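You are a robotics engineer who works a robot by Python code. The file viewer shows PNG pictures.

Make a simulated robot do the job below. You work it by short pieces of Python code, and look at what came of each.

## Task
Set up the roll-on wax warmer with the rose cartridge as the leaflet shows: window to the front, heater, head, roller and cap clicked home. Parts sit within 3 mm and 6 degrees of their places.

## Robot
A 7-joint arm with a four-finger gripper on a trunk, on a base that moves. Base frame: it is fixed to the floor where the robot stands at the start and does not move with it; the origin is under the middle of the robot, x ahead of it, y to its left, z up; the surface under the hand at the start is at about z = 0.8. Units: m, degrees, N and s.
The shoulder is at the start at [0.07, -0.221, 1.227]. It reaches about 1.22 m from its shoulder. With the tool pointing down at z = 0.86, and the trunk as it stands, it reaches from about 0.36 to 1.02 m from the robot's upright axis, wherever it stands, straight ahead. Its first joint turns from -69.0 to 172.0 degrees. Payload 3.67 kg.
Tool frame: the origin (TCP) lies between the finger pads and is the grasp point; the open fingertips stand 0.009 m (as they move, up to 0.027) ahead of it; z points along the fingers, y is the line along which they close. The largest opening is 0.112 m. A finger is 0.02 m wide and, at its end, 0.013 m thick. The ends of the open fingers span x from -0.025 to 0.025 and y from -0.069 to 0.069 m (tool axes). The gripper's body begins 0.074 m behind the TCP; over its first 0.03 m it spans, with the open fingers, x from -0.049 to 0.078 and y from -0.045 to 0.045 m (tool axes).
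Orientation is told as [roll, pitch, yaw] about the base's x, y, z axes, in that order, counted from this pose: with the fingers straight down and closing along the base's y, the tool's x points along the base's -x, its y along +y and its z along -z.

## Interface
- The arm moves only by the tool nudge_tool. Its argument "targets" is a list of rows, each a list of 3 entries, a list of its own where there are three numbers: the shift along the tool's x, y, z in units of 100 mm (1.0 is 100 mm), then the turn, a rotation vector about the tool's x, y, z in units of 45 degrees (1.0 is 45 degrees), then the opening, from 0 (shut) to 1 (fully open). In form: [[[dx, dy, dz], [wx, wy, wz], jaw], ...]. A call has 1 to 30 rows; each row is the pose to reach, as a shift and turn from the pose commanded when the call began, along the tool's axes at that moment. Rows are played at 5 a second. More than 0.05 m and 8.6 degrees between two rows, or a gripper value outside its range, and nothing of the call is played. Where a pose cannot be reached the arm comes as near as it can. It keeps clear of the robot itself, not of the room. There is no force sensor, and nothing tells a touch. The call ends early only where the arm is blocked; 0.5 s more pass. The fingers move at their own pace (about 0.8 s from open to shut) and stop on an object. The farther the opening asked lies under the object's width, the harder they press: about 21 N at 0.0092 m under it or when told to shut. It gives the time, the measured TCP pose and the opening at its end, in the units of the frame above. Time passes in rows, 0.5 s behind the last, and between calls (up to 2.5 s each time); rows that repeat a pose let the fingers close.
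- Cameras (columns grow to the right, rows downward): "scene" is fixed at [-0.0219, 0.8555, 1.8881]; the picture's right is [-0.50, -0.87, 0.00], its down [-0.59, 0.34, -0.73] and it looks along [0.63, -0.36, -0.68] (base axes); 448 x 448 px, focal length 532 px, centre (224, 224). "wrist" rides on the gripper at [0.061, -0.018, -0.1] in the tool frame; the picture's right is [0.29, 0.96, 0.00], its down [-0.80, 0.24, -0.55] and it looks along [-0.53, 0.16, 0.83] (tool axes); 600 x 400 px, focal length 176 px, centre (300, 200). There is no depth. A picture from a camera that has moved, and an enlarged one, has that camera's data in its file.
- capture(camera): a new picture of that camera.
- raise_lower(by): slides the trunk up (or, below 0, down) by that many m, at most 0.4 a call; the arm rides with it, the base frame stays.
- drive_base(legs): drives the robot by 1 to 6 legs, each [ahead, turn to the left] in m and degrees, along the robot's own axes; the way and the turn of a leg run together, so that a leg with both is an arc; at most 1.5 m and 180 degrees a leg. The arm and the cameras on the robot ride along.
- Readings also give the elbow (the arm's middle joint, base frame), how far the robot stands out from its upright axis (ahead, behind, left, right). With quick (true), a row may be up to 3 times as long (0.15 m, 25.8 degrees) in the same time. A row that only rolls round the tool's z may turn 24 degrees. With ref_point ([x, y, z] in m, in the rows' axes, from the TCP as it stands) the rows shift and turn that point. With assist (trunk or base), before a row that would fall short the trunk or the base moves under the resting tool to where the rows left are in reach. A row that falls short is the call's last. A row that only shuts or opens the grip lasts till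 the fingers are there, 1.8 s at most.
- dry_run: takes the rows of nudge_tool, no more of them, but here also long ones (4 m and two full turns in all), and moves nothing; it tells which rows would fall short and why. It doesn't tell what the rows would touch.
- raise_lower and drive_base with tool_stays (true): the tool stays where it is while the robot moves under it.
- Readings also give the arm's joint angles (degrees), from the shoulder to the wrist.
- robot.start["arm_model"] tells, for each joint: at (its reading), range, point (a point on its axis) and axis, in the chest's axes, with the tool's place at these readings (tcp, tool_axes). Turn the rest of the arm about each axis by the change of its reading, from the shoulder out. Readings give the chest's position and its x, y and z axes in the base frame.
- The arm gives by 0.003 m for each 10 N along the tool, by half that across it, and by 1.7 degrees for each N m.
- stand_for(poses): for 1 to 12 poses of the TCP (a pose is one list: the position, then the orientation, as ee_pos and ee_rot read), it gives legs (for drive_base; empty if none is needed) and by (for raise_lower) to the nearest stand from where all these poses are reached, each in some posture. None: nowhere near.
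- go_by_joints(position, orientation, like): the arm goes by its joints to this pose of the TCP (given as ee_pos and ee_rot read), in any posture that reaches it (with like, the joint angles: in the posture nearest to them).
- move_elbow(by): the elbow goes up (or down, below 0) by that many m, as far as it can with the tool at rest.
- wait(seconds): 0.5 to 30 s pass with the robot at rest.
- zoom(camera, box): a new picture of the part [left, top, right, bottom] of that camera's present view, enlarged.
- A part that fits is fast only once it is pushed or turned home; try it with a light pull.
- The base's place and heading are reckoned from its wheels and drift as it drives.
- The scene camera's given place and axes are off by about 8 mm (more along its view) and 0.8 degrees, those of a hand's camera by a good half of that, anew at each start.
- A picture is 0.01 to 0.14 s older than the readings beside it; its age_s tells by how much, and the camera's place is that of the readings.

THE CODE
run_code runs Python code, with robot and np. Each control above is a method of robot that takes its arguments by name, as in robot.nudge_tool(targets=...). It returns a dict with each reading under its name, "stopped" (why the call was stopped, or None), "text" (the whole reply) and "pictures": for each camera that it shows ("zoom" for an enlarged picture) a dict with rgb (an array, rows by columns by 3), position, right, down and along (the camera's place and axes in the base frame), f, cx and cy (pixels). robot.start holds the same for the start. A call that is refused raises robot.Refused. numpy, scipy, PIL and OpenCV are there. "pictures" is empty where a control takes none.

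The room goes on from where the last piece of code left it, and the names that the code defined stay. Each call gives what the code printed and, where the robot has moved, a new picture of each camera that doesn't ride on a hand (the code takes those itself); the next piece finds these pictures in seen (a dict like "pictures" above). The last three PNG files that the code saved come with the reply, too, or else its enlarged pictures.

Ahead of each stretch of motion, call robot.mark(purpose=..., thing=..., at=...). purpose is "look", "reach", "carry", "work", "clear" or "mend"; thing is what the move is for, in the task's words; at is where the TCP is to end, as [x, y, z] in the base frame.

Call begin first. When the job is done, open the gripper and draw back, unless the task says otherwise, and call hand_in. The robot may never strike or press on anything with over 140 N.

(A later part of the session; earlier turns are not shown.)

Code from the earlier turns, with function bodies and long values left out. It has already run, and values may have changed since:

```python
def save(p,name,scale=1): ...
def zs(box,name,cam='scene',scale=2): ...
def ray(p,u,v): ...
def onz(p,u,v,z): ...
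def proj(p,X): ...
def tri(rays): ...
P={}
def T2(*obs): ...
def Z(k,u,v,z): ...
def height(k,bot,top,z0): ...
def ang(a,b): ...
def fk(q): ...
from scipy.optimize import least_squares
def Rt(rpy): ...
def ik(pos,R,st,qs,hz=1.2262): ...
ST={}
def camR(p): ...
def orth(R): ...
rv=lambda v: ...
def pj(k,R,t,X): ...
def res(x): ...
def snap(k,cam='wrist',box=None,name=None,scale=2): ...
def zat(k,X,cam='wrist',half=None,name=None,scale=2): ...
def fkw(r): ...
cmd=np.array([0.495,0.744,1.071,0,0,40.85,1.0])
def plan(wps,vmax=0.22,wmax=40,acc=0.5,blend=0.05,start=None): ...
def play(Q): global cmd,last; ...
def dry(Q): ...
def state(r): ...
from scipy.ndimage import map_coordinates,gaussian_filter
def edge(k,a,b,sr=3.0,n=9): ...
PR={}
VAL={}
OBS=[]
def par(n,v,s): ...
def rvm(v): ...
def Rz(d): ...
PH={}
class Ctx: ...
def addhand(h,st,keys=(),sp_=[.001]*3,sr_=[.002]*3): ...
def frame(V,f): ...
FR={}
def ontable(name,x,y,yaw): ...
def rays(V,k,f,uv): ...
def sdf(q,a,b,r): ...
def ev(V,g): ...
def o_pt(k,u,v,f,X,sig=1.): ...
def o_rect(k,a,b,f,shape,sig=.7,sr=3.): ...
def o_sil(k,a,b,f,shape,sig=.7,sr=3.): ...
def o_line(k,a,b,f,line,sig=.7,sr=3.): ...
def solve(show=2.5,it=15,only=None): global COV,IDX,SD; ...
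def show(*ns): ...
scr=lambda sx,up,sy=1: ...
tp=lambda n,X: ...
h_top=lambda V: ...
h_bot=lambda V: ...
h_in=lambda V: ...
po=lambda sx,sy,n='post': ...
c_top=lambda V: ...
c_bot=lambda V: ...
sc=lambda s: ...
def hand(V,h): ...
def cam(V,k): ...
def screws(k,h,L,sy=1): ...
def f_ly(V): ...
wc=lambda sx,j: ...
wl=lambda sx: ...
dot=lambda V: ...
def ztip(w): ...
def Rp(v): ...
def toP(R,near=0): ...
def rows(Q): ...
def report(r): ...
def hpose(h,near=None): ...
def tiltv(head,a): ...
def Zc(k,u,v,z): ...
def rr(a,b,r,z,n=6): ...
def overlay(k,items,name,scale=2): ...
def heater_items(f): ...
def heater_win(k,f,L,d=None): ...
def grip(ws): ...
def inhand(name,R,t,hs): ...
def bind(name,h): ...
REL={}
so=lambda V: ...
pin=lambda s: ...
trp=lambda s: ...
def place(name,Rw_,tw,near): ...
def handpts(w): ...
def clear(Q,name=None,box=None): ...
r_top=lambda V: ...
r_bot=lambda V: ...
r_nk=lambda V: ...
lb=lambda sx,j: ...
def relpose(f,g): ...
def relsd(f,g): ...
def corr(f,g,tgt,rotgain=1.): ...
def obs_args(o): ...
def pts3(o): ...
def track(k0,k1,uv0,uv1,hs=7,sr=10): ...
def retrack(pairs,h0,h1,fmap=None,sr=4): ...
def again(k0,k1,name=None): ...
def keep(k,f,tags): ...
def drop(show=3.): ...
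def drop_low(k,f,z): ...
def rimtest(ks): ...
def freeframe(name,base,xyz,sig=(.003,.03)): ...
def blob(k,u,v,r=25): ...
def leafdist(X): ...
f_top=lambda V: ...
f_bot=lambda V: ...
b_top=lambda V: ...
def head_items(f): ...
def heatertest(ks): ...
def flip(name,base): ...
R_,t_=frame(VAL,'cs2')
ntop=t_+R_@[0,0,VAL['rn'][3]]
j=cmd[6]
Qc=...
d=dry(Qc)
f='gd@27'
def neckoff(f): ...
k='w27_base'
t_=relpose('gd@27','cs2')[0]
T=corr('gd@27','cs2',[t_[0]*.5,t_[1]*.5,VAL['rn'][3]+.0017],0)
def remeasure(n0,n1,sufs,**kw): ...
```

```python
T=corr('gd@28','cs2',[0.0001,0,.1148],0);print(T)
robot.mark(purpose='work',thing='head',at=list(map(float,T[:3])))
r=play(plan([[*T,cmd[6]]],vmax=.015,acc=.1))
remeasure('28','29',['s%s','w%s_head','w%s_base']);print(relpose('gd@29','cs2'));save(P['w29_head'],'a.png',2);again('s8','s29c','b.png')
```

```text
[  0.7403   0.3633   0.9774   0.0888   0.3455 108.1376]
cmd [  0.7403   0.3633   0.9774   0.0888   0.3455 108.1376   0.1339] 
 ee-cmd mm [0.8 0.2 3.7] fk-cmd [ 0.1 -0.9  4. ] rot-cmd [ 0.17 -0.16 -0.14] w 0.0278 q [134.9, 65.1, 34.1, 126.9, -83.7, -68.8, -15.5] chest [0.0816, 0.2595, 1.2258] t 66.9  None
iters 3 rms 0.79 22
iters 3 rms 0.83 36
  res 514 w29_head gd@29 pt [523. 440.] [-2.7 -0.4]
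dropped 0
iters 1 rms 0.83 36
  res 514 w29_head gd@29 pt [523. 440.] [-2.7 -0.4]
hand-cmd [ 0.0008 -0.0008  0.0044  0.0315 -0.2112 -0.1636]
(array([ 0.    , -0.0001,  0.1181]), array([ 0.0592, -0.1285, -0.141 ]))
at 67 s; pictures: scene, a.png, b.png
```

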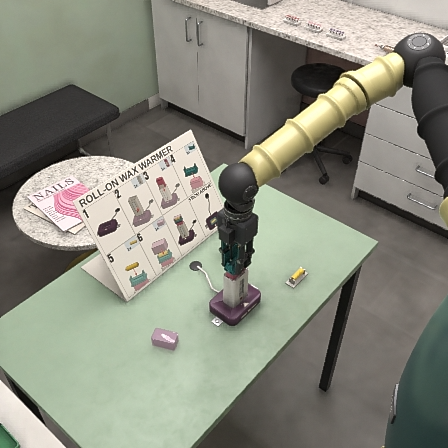

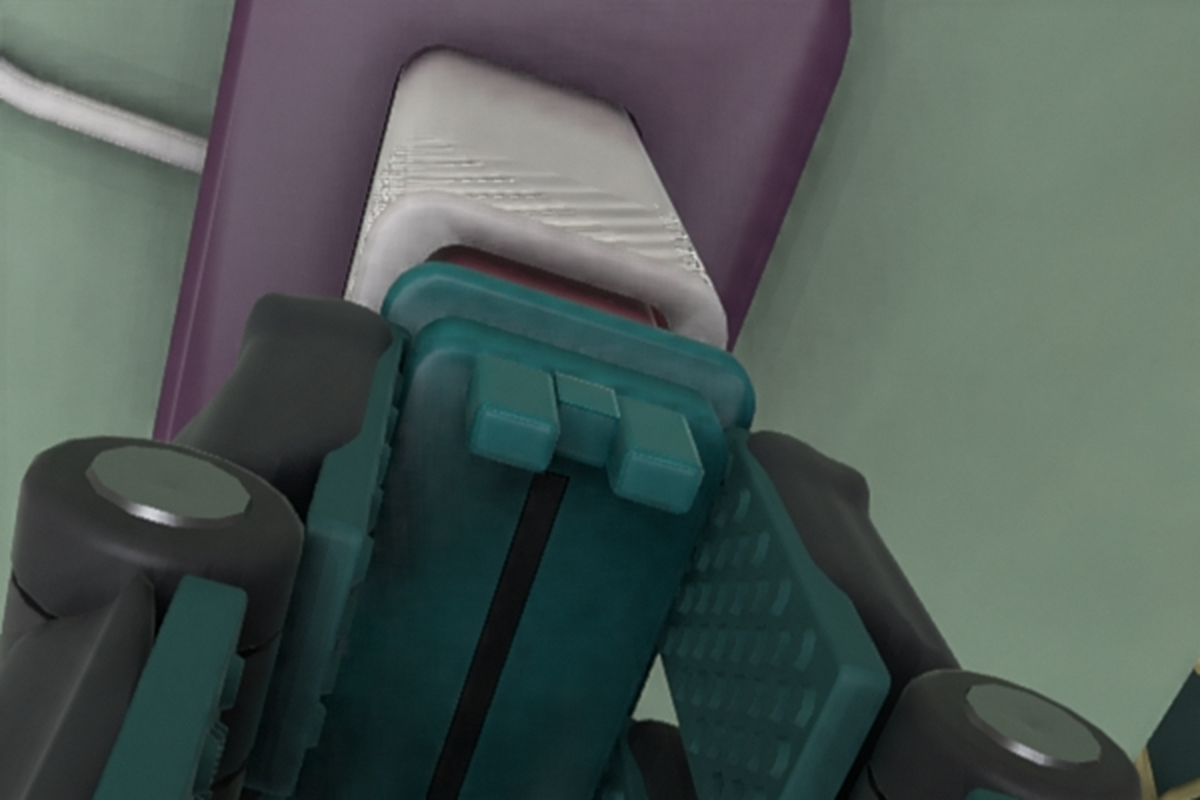

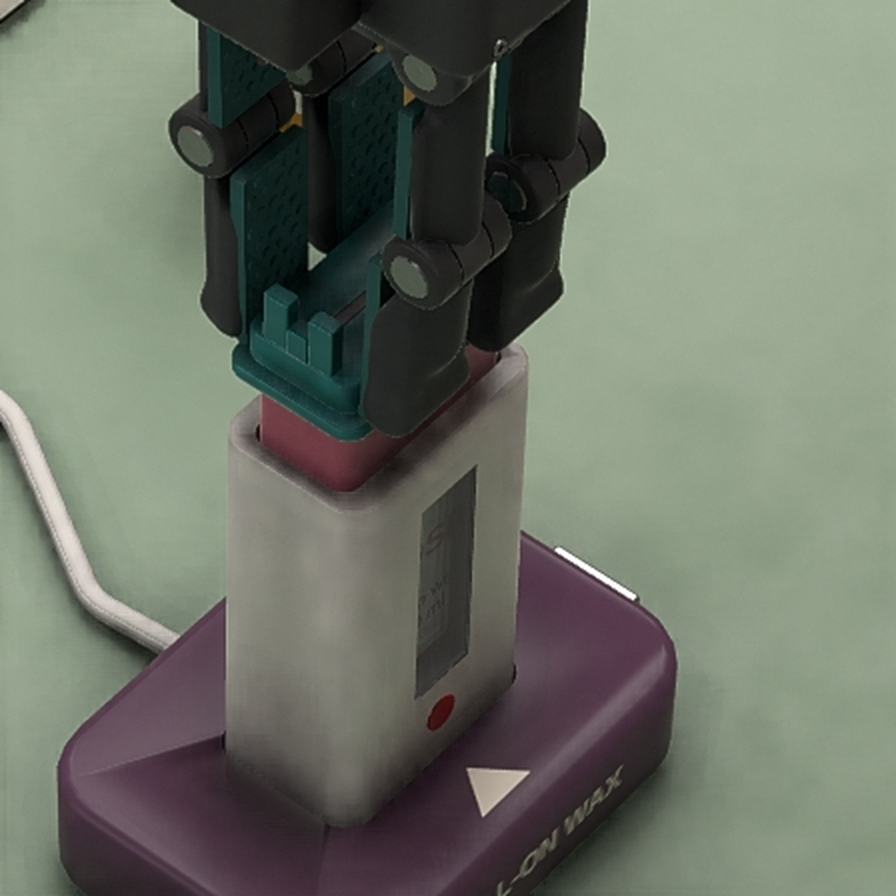

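```python
c=cmd.copy();zneutral=c[2]+.0034
r=play(plan([[c[0],c[1],c[2]-.004,*c[3:]]],vmax=.015,acc=.1))
remeasure('29','30',['s%s','w%s_head','w%s_base']);print(relpose('gd@30','cs2'));again('s8','s30c','b.png')
def shift(k0,k1,u,v,hs=10,sr=8):
    """sub-pixel shift of a patch between two like pictures (1x px)"""
    q,m=track(k0,k1,np.array([u,v])/2.,np.array([u,v])/2.,hs,sr)
    def patch(k,c):
        g=np.arange(-hs,hs+.01,.5);U,V=np.meshgrid(c[0]+g-.5,c[1]+g-.5)
        p=P[k]
        if 'sm' not in p: p['sm']=gaussian_filter(p['rgb'].astype(float),(0.7,0.7,0))
        a=np.stack([map_coordinates(p['sm'][...,i],[V,U],order=3,mode='nearest') for i in range(3)],-1);a-=a.mean();return (a/a.std()).ravel()
    A=patch(k0,np.array([u,v])/2.);s=least_squares(lambda x:patch(k1,x)-A,q,diff_step=1e-4).x
    return np.round(s-np.array([u,v])/2.,2),round(m,2)
for nm,u,v in [('post',280,298),('flange',245,375),('label',435,538),('dot',441,712),('finger',400,420)]: print(nm,shift('s29c','s30c',u,v),shift('s24c','s30c',u,v) if nm in('label','dot') else '')
```

```text
cmd [  0.7403   0.3633   0.9734   0.0888   0.3455 108.1376   0.1339] 
 ee-cmd mm [0.7 0.3 7.4] fk-cmd [-0.1 -1.2  7.2] rot-cmd [-0.06 -0.44 -0.04] w 0.0278 q [134.8, 65.0, 34.0, 126.9, -83.9, -68.7, -15.4] chest [0.0811, 0.2591, 1.2259] t 67.8  None
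iters 3 rms 0.92 22
iters 3 rms 0.88 36
  res 532 w30_head gd@30 pt [524. 441.] [-2.9 -0.5]
dropped 1
iters 1 rms 0.76 34
hand-cmd [ 0.0006 -0.0006  0.0082 -0.0857 -0.4275 -0.0937]
(array([ 0.0001, -0.    ,  0.1179]), array([-0.1103,  0.0498, -0.0708]))
post (array([-0.02,  0.72]), 0.99) 
flange (array([-0.02,  0.48]), 1.0) 
label (array([-0.06,  0.23]), 1.0) (array([-0.04,  1.31]), 0.99)
dot (array([-0.03,  0.05]), 0.99) (array([-0.06,  0.22]), 0.99)
finger (array([-0.24,  0.6 ]), 0.9)
at 68 s; pictures: scene, b.png
```

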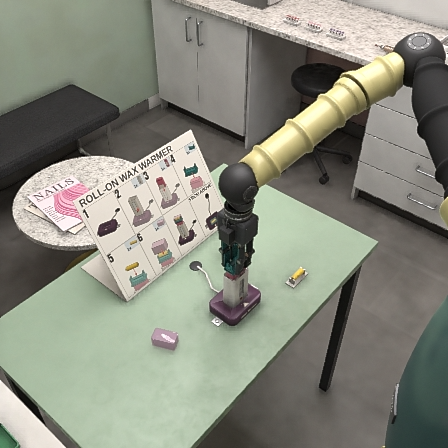

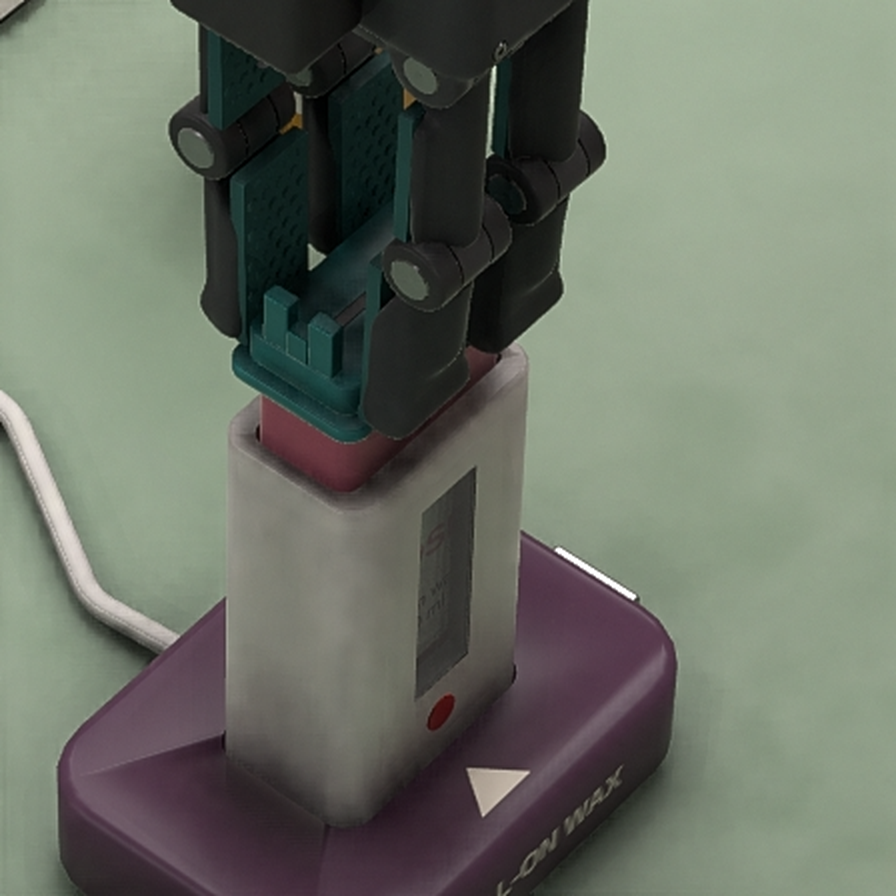

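```python
robot.mark(purpose='work',thing='head',at=[float(c[0]),float(c[1]),float(zneutral+.003)])
r=play(plan([[c[0],c[1],zneutral+.0035,*c[3:]]],vmax=.02,acc=.1))
again('s8','s31c','b.png')
for nm,u,v in [('post',280,298),('flange',245,375),('label',435,538),('label2',430,600),('dot',441,712)]: print(nm,shift('s29c','s31c',u,v),shift('s24c','s31c',u,v) if nm in('label','label2','dot') else '')
```

```text
cmd [  0.7403   0.3633   0.9843   0.0888   0.3455 108.1376   0.1339] 
 ee-cmd mm [ 0.7 -0.4  0. ] fk-cmd [ 1.2 -0.4 -1.1] rot-cmd [-0.34 -0.22 -0.14] w 0.0278 q [135.3, 64.8, 33.9, 126.8, -83.2, -69.0, -15.4] chest [0.0829, 0.2597, 1.2254] t 69.1  None
post (array([-0.88, -3.91]), 0.98) 
flange (array([-0.49, -3.79]), 0.99) 
label (array([ 0.13, -3.26]), 0.98) (array([ 0.1 , -2.28]), 0.97)
label2 (array([ 0.32, -3.65]), 0.97) (array([-0.28,  7.42]), 0.97)
dot (array([ 0.03, -0.11]), 0.99) (array([-0.02,  0.08]), 0.99)
at 69 s; pictures: scene, b.png
```

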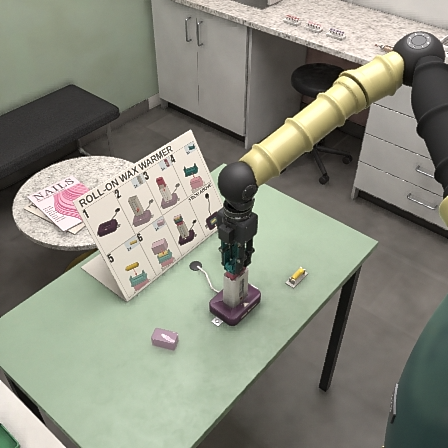

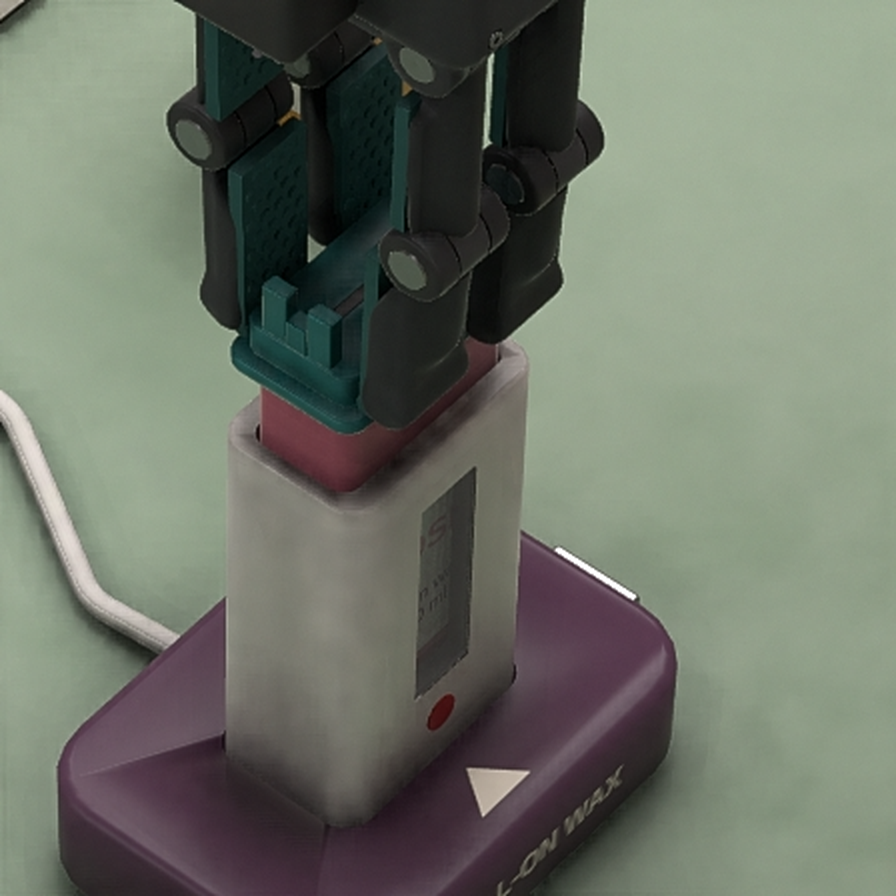

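```python
robot.mark(purpose='work',thing='head',at=[float(c[0]),float(c[1]),float(zneutral)])
r=play(plan([[c[0],c[1],zneutral-.002,*c[3:]]],vmax=.02,acc=.1))
c=cmd.copy()
robot.mark(purpose='clear',thing='head',at=list(map(float,c[:3])))
r=play([[*c[:6],.48]])
snap('w32',box=[245,110,395,210],name='a.png');again('w27_base','w32_base');addhand('32',ST['w32'],['w32','w32_base']);again('s27','s32')
sd=VAL['stand'];ux=Rz(sd[2])[:,0];gp=np.r_[sd[:2],0]+ux*.0245
Q=plan([[c[0],c[1],1.035,*c[3:6],.48,.12],[gp[0],gp[1]+.02,1.0,0,0,sd[2],.4],[gp[0],gp[1]+.0005,.92,0,0,sd[2],.35],[gp[0],gp[1]+.0005,.868,0,0,sd[2],.35,.07]],blend=.03)
d=dry(Q);print(np.round(Q,3))
if 'every row' in d['text']:
    robot.mark(purpose='reach',thing='roller',at=[float(gp[0]),float(gp[1]),.839])
    r=play(Q)
    snap('w33');snap('w33_roller',box=[245,80,380,170],name='b.png');zat('s33',[gp[0],gp[1],.86],'scene',half=40,name='c.png');again('s8','s33c');addhand('33',ST['s33'],['w33','w33_roller'])
```

```text
cmd [  0.7403   0.3633   0.9788   0.0888   0.3455 108.1376   0.1339] 
 ee-cmd mm [0.6 0.1 2.1] fk-cmd [ 0.2 -0.5  1.8] rot-cmd [ 0.07 -0.19 -0.04] w 0.0278 q [135.1, 64.9, 33.7, 126.9, -83.6, -68.5, -15.4] chest [0.082, 0.2596, 1.2258] t 69.8  None
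cmd [  0.7403   0.3633   0.9788   0.0888   0.3455 108.1376   0.48  ] 
 ee-cmd mm [-1.2  0.2 -0.3] fk-cmd [ 0.2 -0.4 -1.2] rot-cmd [ 0.29  0.09 -0.04] w 0.0534 q [134.9, 65.1, 33.6, 126.8, -83.5, -68.1, -15.6] chest [0.0822, 0.2601, 1.2256] t 70.7  None
13 every row is in reach
[[  0.74    0.363   0.988   0.089   0.346 108.138   0.48 ]
 [  0.74    0.363   1.011   0.089   0.345 108.138   0.48 ]
 [  0.739   0.351   1.029   0.081   0.317 108.13    0.473]
 [  0.735   0.314   1.024   0.06    0.233 108.108   0.454]
 [  0.73    0.273   1.014   0.036   0.139 108.083   0.432]
 [  0.726   0.232   1.004   0.012   0.046 108.058   0.41 ]
 [  0.724   0.206   0.973   0.      0.    108.046   0.383]
 [  0.724   0.197   0.936   0.      0.    108.046   0.361]
 [  0.724   0.194   0.917   0.      0.    108.046   0.353]
 [  0.724   0.193   0.904   0.      0.    108.046   0.351]
 [  0.724   0.193   0.89    0.      0.    108.046   0.35 ]
 [  0.724   0.193   0.877   0.      0.    108.046   0.35 ]
 [  0.724   0.193   0.868   0.      0.    108.046   0.35 ]]
cmd [  0.7236   0.1931   0.868    0.       0.     108.046    0.35  ] 
 ee-cmd mm [ 0.5 -1.4 -0.8] fk-cmd [ 0.8 -1.  -1.2] rot-cmd [0.09 0.03 0.15] w 0.0397 q [139.0, 101.0, 26.9, 133.0, -106.0, -84.9, -29.8] chest [0.0827, 0.26, 1.2231] t 73.8  None
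at 74 s; pictures: scene, a.png, b.png, c.png
```

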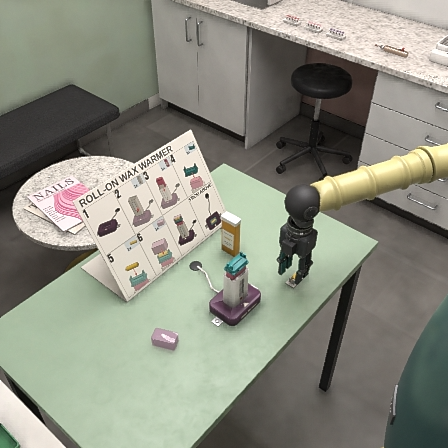

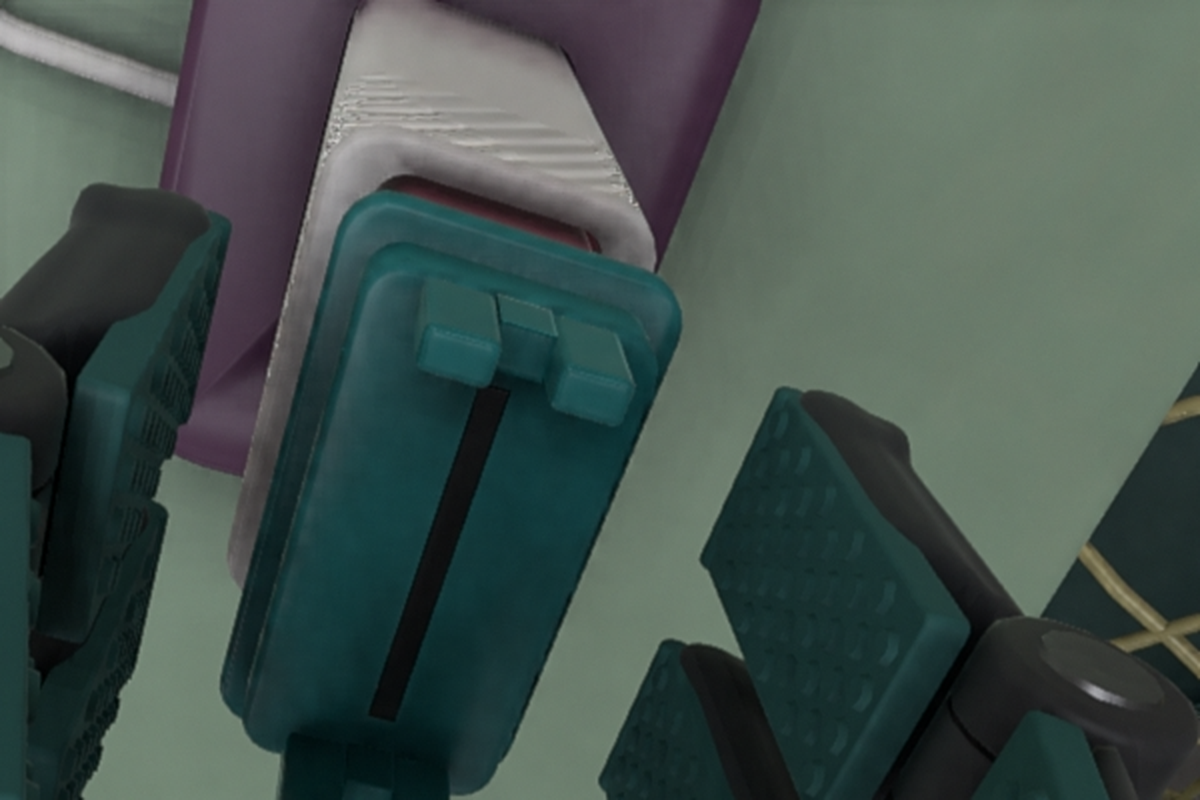

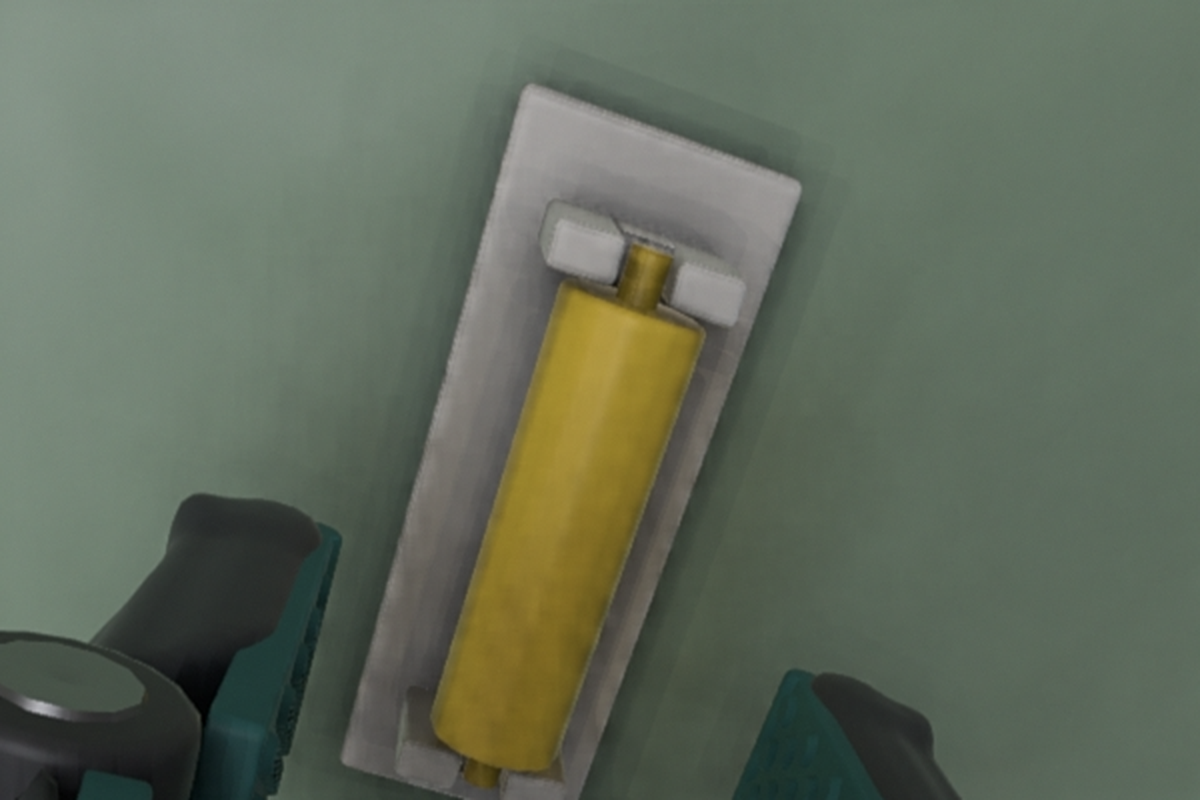

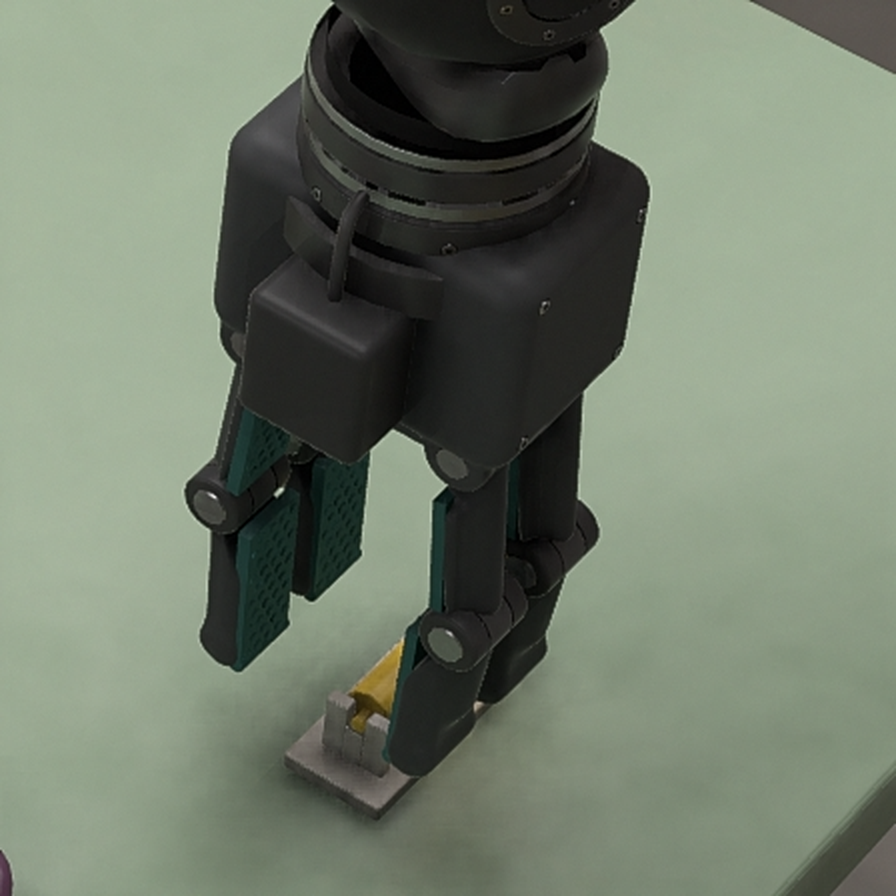

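```python
par('roll',[0,0,.017,0,0],[.001,.001,.003,.01,.01]);par('rdim',[.014,.044,.004,.054],[.002,.003,.001,.003])
RX=np.array([[0,0,1.],[1,0,0],[0,1,0]])
def f_roll(V): R,t=frame(V,'stand');x=V['roll'];return R@rvm([0,x[3],x[4]])@RX,t+R@x[:3]
FR['roll']=f_roll
cyl=lambda s:(lambda V:[V['rdim'][0],V['rdim'][0],V['rdim'][0]/2,s*V['rdim'][1]/2])
cpin=lambda s:(lambda V:[V['rdim'][2],V['rdim'][2],V['rdim'][2]/2,s*V['rdim'][3]/2])
def o_arc(k,L,f,shape,sig=1.):
    """points on the rim of a disc; distance in px to the projected circle"""
    uv=np.array(L)/2.;th=np.linspace(0,2*np.pi,73)
    def fn(V):
        D,_,_,z=shape(V);Rf,tf=frame(V,f);q=pj(k,*cam(V,k),np.stack([D/2*np.cos(th),D/2*np.sin(th),0*th+z],1)@Rf.T+tf)
        up=(np.stack([np.cos(th),np.sin(th),0*th],1)@Rf.T)@(cam(V,k)[1]-tf)>-.02;out=[]
        for p in uv:
            m=(q[1:]+q[:-1])/2;i=np.argmin(np.linalg.norm(m-p,axis=1)+1e3*~up[1:]);t=q[i+1]-q[i];t/=np.linalg.norm(t);out.append((p-q[i])@[-t[1],t[0]])
        return np.array(out)/sig
    OBS.append(dict(k=k,f=f,fn=fn,uv=uv,tag='arc'))
k='w33_roller'
o_sil(k,(557,300),(434,705),'roll',cyl(1),1);o_sil(k,(701,345),(562,742),'roll',cyl(1),1)
o_arc(k,[(600,294),(675,321)],'roll',cyl(-1),1.5);o_arc(k,[(460,754),(520,770)],'roll',cyl(1),1.5);o_arc(k,[(652,249)],'roll',cpin(-1),2)
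o_sil(k,(631,255),(618,290),'roll',cpin(1),1.5);o_sil(k,(670,264),(657,302),'roll',cpin(1),1.5)
o_pt(k,585,252,'stand',po(-1,-1,'spost'),1.5);o_pt(k,707,296,'stand',po(-1,1,'spost'),1.5);o_pt(k,426,767,'stand',po(1,-1,'spost'),2.5)
o_pt(k,526,83,'stand',po(-1,-1,'spl'),2);o_pt(k,803,183,'stand',po(-1,1,'spl'),2);o_pt(k,341,763,'stand',po(1,-1,'spl'),2)
screws('s33','H33',[(545,307),(641,216),(524,443),(619,351)])
o_sil('w0_roller',(325,390),(535,381),'roll',cyl(1),1);o_sil('w0_roller',(325,464),(545,455),'roll',cyl(1),1)
o_sil('s_roller',(382,436),(470,348),'roll',cyl(1),1);o_sil('s_roller',(427,475),(520,382),'roll',cyl(1),1)
o_sil('w19_roller',(622,10),(530,270),'roll',cyl(1),1);o_sil('w19_roller',(752,10),(637,305),'roll',cyl(1),1)
# seated head
freeframe('hd2','hs',[0,0,.136],(.001,.006));flip('hdS','hd2');f='hdS';k='w32'
for u,v,sx,sy in [(478,388,-1,-1),(510,392,-1,1),(368,715,1,-1),(397,721,1,1)]: o_pt(k,u,v,f,po(sx,sy,'slit'),1.5)
o_pt(k,458,357,f,po(-1,-1),2);o_pt(k,591,396,f,po(-1,1),2);o_rect(k,(415,196),(640,267),f,f_bot,1.5);o_rect(k,(338,230),(222,670),f,f_bot,2);o_rect(k,(678,345),(510,740),f,f_top,2)
o_rect(k,(425,178),(570,224),'hs',h_in,1.5);o_sil(k,(572,68),(635,195),'hs',h_top,1)
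solve(it=6);show('stand','roll','rdim','spost','hd2');print(relpose('stand','H33'),hpose('33')-cmd[:6])
save(P['s33c'],'a.png',2);overlay('s33c',head_items('hdS'),'b.png');heatertest(['s16h','s33c']);print(shift('s24c','s33c',441,712),shift('s24c','s33c',435,538))
```

```text
iters 5 rms 0.53 1151
  res 404 w3_head head rect [159.  86. 375. 472.] [ 1.2 -2.8]
stand [  0.7312   0.1693 108.041 ] +- [0.0003 0.0004 0.1576]
roll [-0.0004  0.0003  0.0176 -0.0011  0.0018] +- [0.0002 0.0001 0.0004 0.0081 0.0039]
rdim [0.014  0.044  0.0042 0.0528] +- [0.0001 0.0003 0.0003 0.0007]
spost [0.0249 0.0058 0.0213] +- [0.0001 0.0001 0.0004]
hd2 [-0.0005 -0.0005  0.136  -0.0003 -0.0003 -0.    ] +- [0.0003 0.0004 0.0008 0.0054 0.0051 0.0041]
(array([0.0239, 0.    , 0.0666]), array([-179.9802,   -0.128 , -179.8338])) [ 0.0001 -0.0012 -0.0012  0.1278  0.0208  0.1613]
s16h [112.87 347.5  113.42 290.   258.75 298.75 220.79 355.6 ]
s33c [112.92 347.5  113.33 290.   258.79 298.75 220.68 355.8 ]
(array([0.02, 0.08]), 0.98) (array([-0.04,  1.53]), 0.98)
at 74 s; pictures: a.png, b.png
```

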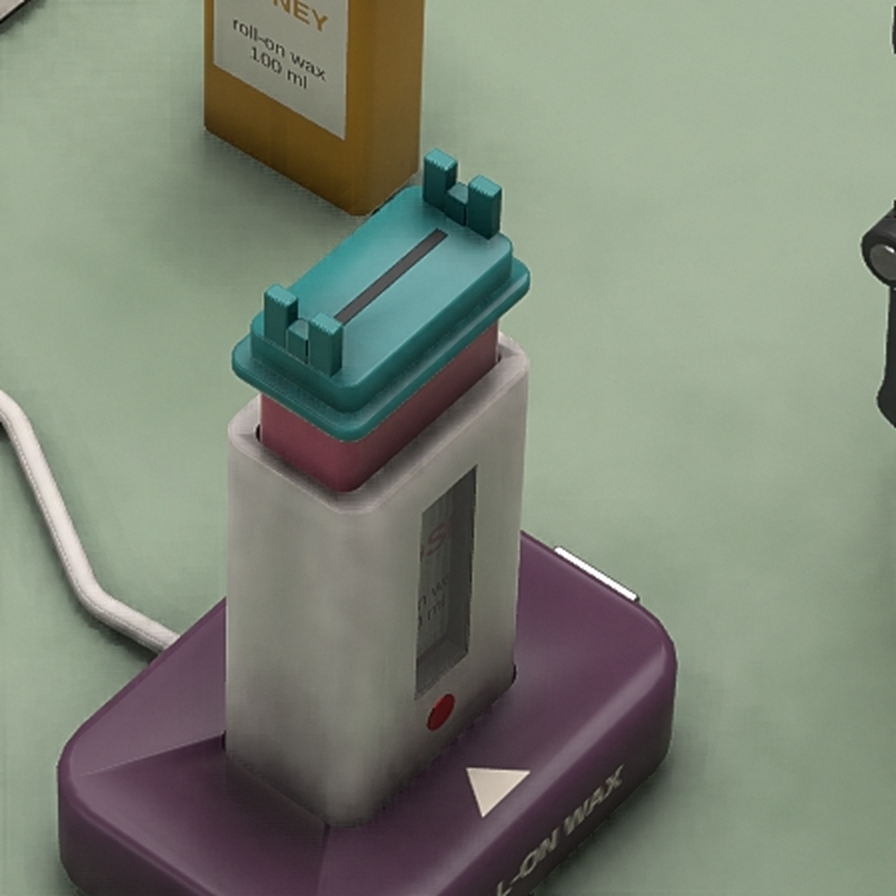

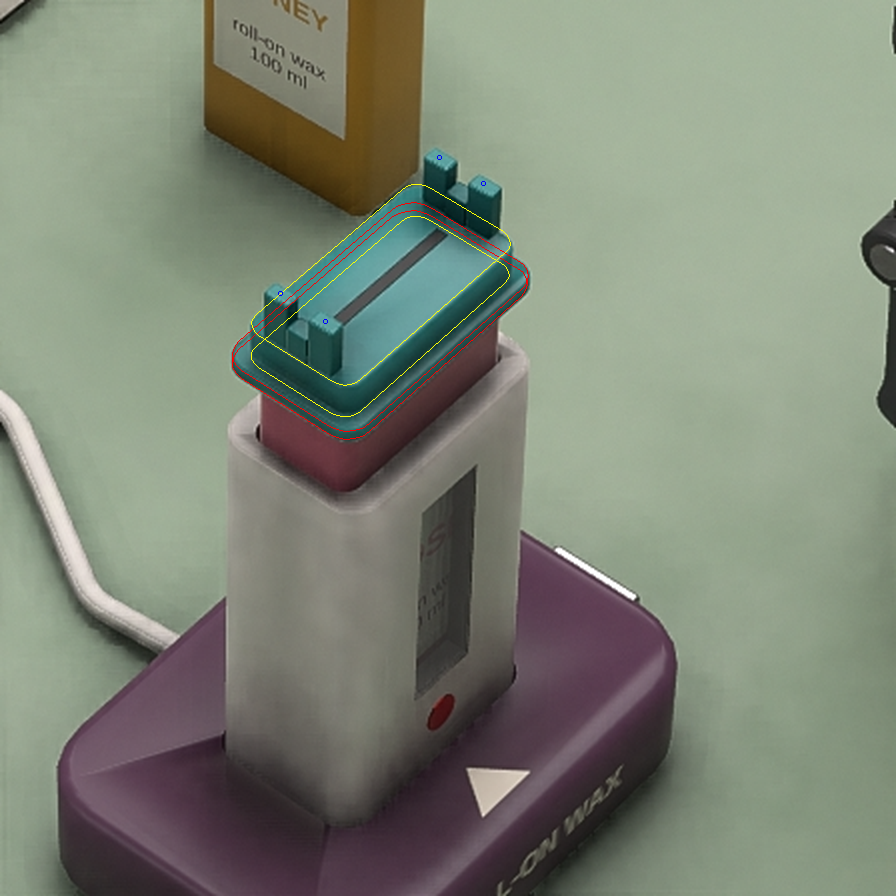

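```python
k='s33c';f='hdS'
for u,v,sx,sy in [(280,294,1,-1),(325,322,1,1),(439,157,-1,-1),(484,184,-1,1)]: o_pt(k,u,v,f,po(sx,sy),.8)
o_pt(k,438,229,f,po(-1,-1,'slit'),1);o_pt(k,448,236,f,po(-1,1,'slit'),1);o_rect(k,(245,380),(330,435),f,f_bot,1);o_rect(k,(370,434),(520,298),f,f_bot,1)
solve(it=4);show('hd2')
R_,t_=frame(VAL,'roll');ux=R_[:,2];off=hpose('33')-cmd[:6]
G=np.r_[t_+ux*.0248+[0,0,.022],0,0,VAL['stand'][2]];gc=G-off*.6;print(G,gc)
robot.mark(purpose='reach',thing='roller',at=list(map(float,G[:3])))
r=play(plan([[*gc,.32]],vmax=.045,acc=.15))
snap('w34_roller',box=[240,90,390,190],name='b.png');again('s33','s34','c.png');addhand('34',ST['s34'],['w34_roller'])
```

```text
iters 3 rms 0.53 1167
  res 404 w3_head head rect [159.  86. 375. 472.] [ 1.1 -2.9]
  res 514 w29_head gd@29 pt [523. 440.] [-2.5 -0.5]
hd2 [-0.0006 -0.0005  0.1359 -0.0021  0.0002 -0.0013] +- [0.0002 0.0002 0.0004 0.0051 0.0042 0.0034]
[  0.7233   0.1925   0.8397   0.       0.     108.0403] [  0.7232   0.1932   0.8404  -0.0766  -0.0126 107.9435]
cmd [  0.7232   0.1932   0.8404  -0.0766  -0.0126 107.9435   0.32  ] 
 ee-cmd mm [ 0.4 -2.5  1.1] fk-cmd [-0.2 -1.2 -0.6] rot-cmd [0.27 0.08 0.26] w 0.0367 q [138.6, 99.7, 23.0, 132.0, -108.0, -81.0, -29.2] chest [0.0828, 0.26, 1.2236] t 75.1  None
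at 75 s; pictures: scene, b.png, c.png
```

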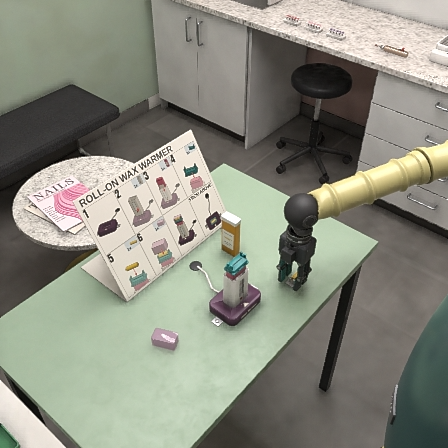

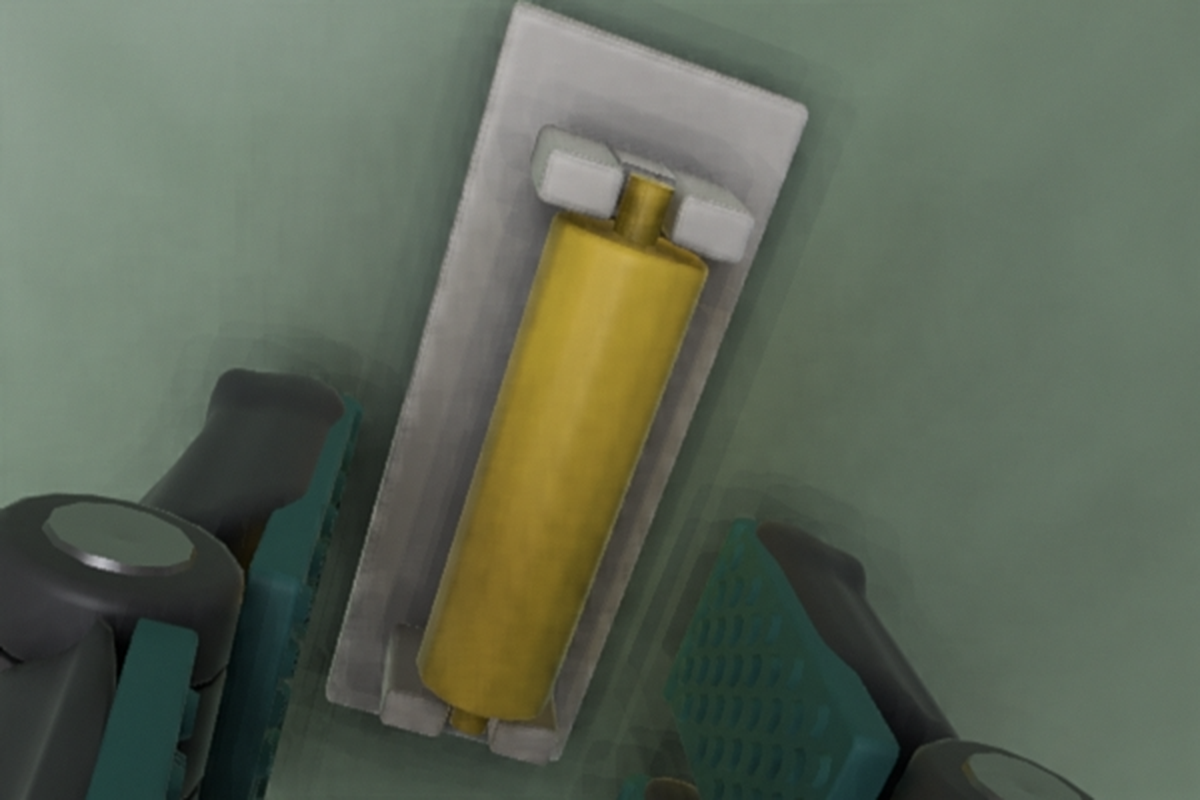

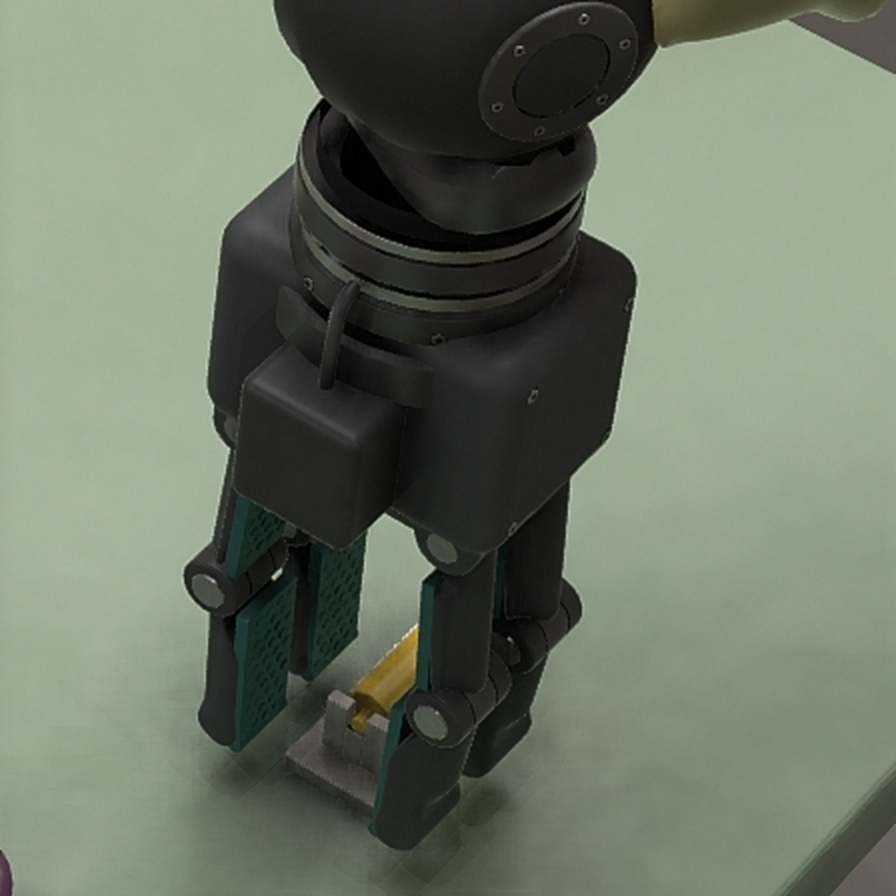

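```python
k='w34_roller'
o_sil(k,(550,230),(422,650),'roll',cyl(1),1);o_sil(k,(703,285),(548,695),'roll',cyl(1),1)
o_pt(k,579,183,'stand',po(-1,-1,'spost'),1.5);o_pt(k,712,231,'stand',po(-1,1,'spost'),1.5);o_pt(k,414,713,'stand',po(1,-1,'spost'),2.5);o_pt(k,521,741,'stand',po(1,1,'spost'),2.5)
o_pt(k,809,107,'stand',po(-1,1,'spl'),2);o_pt(k,325,699,'stand',po(1,-1,'spl'),2)
screws('s34','H34',[(533,397),(629,304),(513,529),None])
solve(it=4);t_,a_=relpose('roll','H34');print(t_,a_,relpose('stand','H34'))
if abs(t_[1])<.001 and abs(t_[0]-.0248)<.0015:
    r=grip([.022,.014,.003])
    again('w34_roller','w35_roller','b.png');again('s33','s35','c.png');addhand('35',ST['s35'],['w35_roller'])
```

```text
iters 3 rms 0.53 1189
  res 404 w3_head head rect [159.  86. 375. 472.] [ 1.1 -2.9]
  res 514 w29_head gd@29 pt [523. 440.] [-2.5 -0.5]
[ 0.0244 -0.0003  0.0222] [-89.8314   0.009   90.1352] (array([ 0.024 , -0.0007,  0.0398]), array([-179.9911,   -0.1723, -179.8206]))
cmd [  0.7232   0.1932   0.8404  -0.0766  -0.0126 107.9435   0.0268] 
 ee-cmd mm [ 0.6 -2.9  0.6] fk-cmd [-0.4 -1.2 -1.3] rot-cmd [ 0.23 -0.15  0.16] w 0.014 q [138.5, 99.6, 23.0, 132.1, -108.5, -81.0, -29.0] chest [0.0816, 0.2602, 1.2229] t 76.5  None
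at 77 s; pictures: scene, b.png, c.png
```

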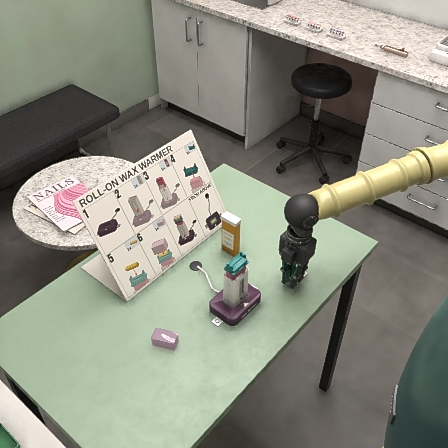

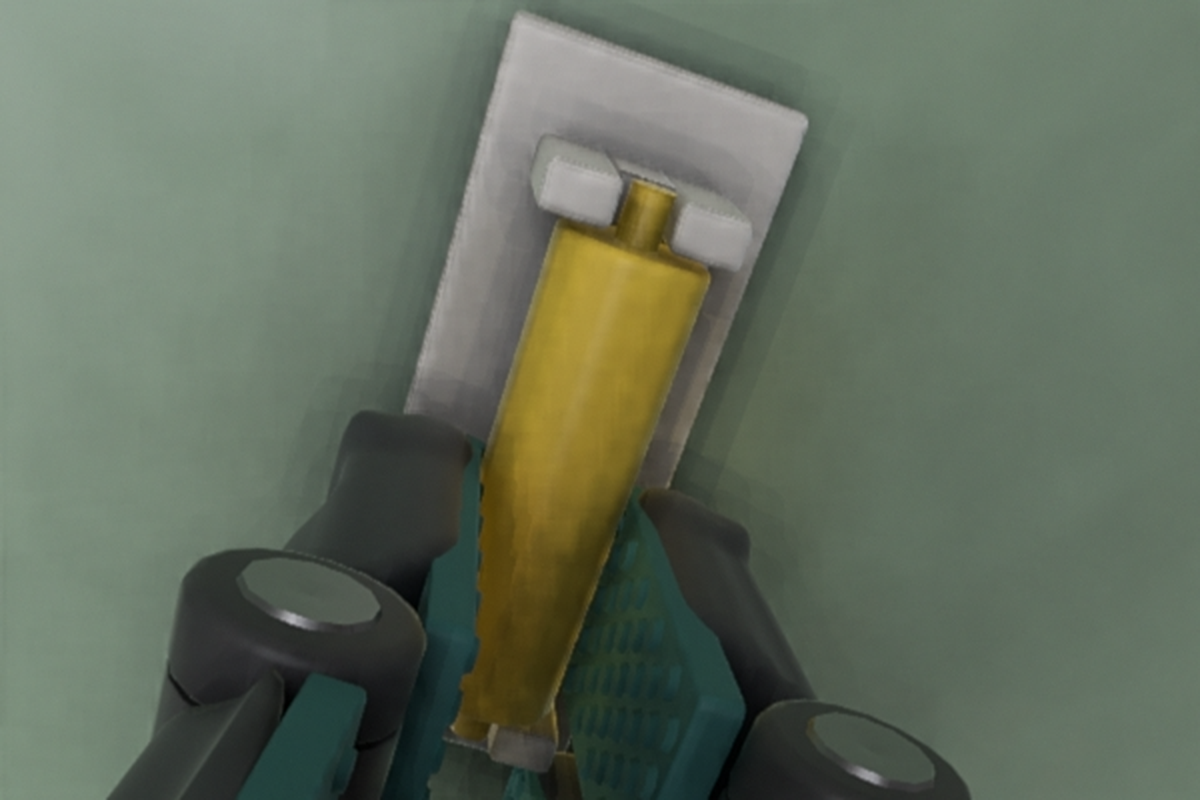

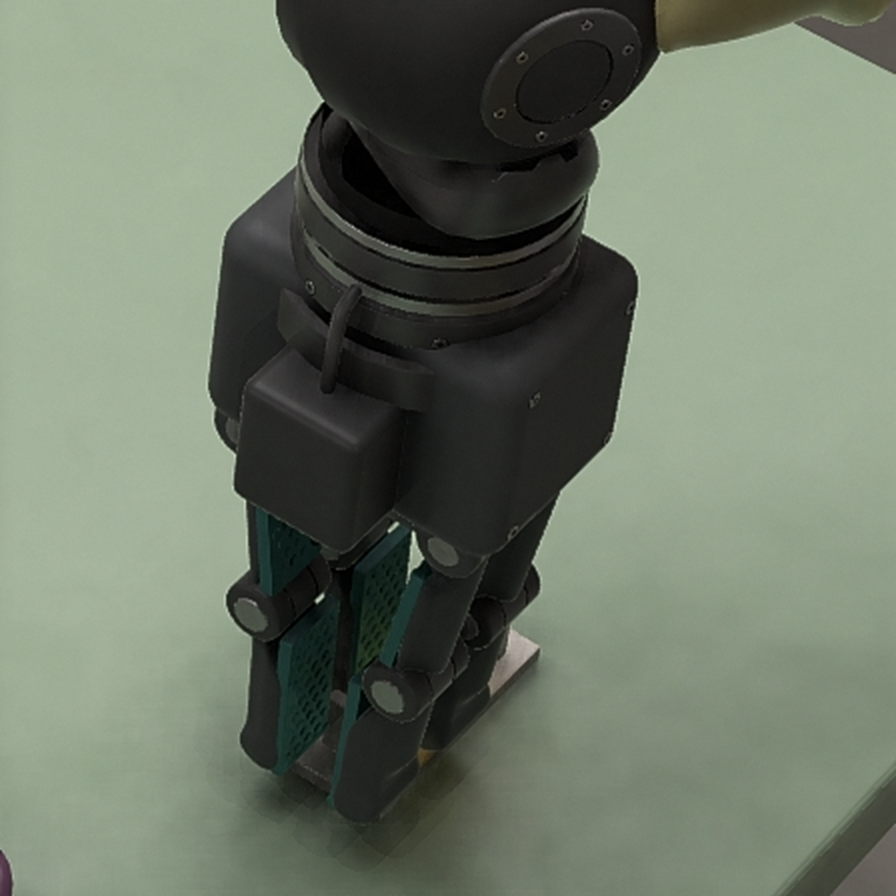

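```python
Rh,th=hand(VAL,'34');Rl,tl=frame(VAL,'roll');inhand('go',Rh.T@Rl,Rh.T@(tl-th),['35']);PR['go']=(np.zeros(6),np.array([.001]*3+[.01]*3))
k='w35_roller';f='go@35'
o_sil(k,(553,235),(490,430),f,cyl(1),1);o_sil(k,(705,292),(640,472),f,cyl(1),1);o_sil(k,(625,520),(552,695),f,cyl(1),1.5);o_arc(k,[(595,236),(680,264)],f,cyl(-1),1.5);o_arc(k,[(505,726),(530,727)],f,cyl(1),2)
o_pt(k,577,192,'stand',po(-1,-1,'spost'),1.5);o_pt(k,710,240,'stand',po(-1,1,'spost'),1.5);o_pt(k,520,748,'stand',po(1,1,'spost'),2.5);o_pt(k,809,117,'stand',po(-1,1,'spl'),2);o_pt(k,516,10,'stand',po(-1,-1,'spl'),2)
screws('s35','H35',[(534,401),(630,308),(514,532),None])
solve(it=4);print(REL['go'](VAL))
FR['rseat']=lambda V:(frame(V,'hdS')[0]@RX,frame(V,'hdS')[1])   # x across, y up, z along the axle
R_,t_=frame(VAL,'hdS');j=cmd[6]
T=np.r_[0,0,0,0,0,VAL['base'][2]];Rr,tr=REL['go'](VAL);T[:3]=t_+[0,0,.0365]-Rp(T[3:])@tr+[-.0003,.0008,.0003];print(T)
Qc=plan([[cmd[0],cmd[1],.86,*cmd[3:6],j,.03],[cmd[0]+.002,cmd[1]+.01,1.0,0,0,T[5],j],[T[0],T[1]-.04,1.04,*T[3:],j],[T[0],T[1],1.035,*T[3:],j,.1],[*T,j,.04]],blend=.04)
d=dry(Qc);print(np.round(Qc[:,:3],3))
if 'every row' in d['text']:
    robot.mark(purpose='carry',thing='roller',at=list(map(float,T[:3]-[0,0,.015])))
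    r=play(Qc)
    snap('w36');again('w34_roller','w36_roller','b.png');snap('w36_base',box=[255,60,355,127],name='a.png')
    zat('s36',[.742,.372,1.0],'scene',half=37.4,name='c.png');addhand('36',ST['s36'],['w36','w36_roller','w36_base']);bind('go','36')
```

```text
iters 4 rms 0.53 1215
  res 404 w3_head head rect [159.  86. 375. 472.] [ 1.1 -2.9]
  res 514 w29_head gd@29 pt [523. 440.] [-2.5 -0.5]
(array([[ 0.0001, -0.0028, -1.    ],
       [ 1.    , -0.0002,  0.0001],
       [-0.0002, -1.    ,  0.0028]]), array([0.024 , 0.0001, 0.0219]))
[  0.7333   0.3862   1.0089   0.       0.     108.0585]
17 every row is in reach
[[0.723 0.193 0.845]
 [0.723 0.193 0.851]
 [0.723 0.193 0.857]
 [0.723 0.194 0.865]
 [0.724 0.195 0.888]
 [0.724 0.198 0.928]
 [0.725 0.201 0.969]
 [0.726 0.224 1.003]
 [0.729 0.263 1.017]
 [0.731 0.303 1.028]
 [0.733 0.337 1.037]
 [0.733 0.357 1.038]
 [0.733 0.376 1.036]
 [0.733 0.385 1.03 ]
 [0.733 0.386 1.022]
 [0.733 0.386 1.015]
 [0.733 0.386 1.009]]
cmd [  0.7333   0.3862   1.0089   0.       0.     108.0585   0.0268] 
 ee-cmd mm [ 0.5  0.9 -0. ] fk-cmd [ 0.4  1.2 -0.2] rot-cmd [-0.13  0.06  0.04] w 0.014 q [135.4, 61.9, 36.6, 126.3, -80.1, -69.5, -14.2] chest [0.0826, 0.2601, 1.2257] t 80.3  None
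at 80 s; pictures: scene, b.png, a.png, c.png
```

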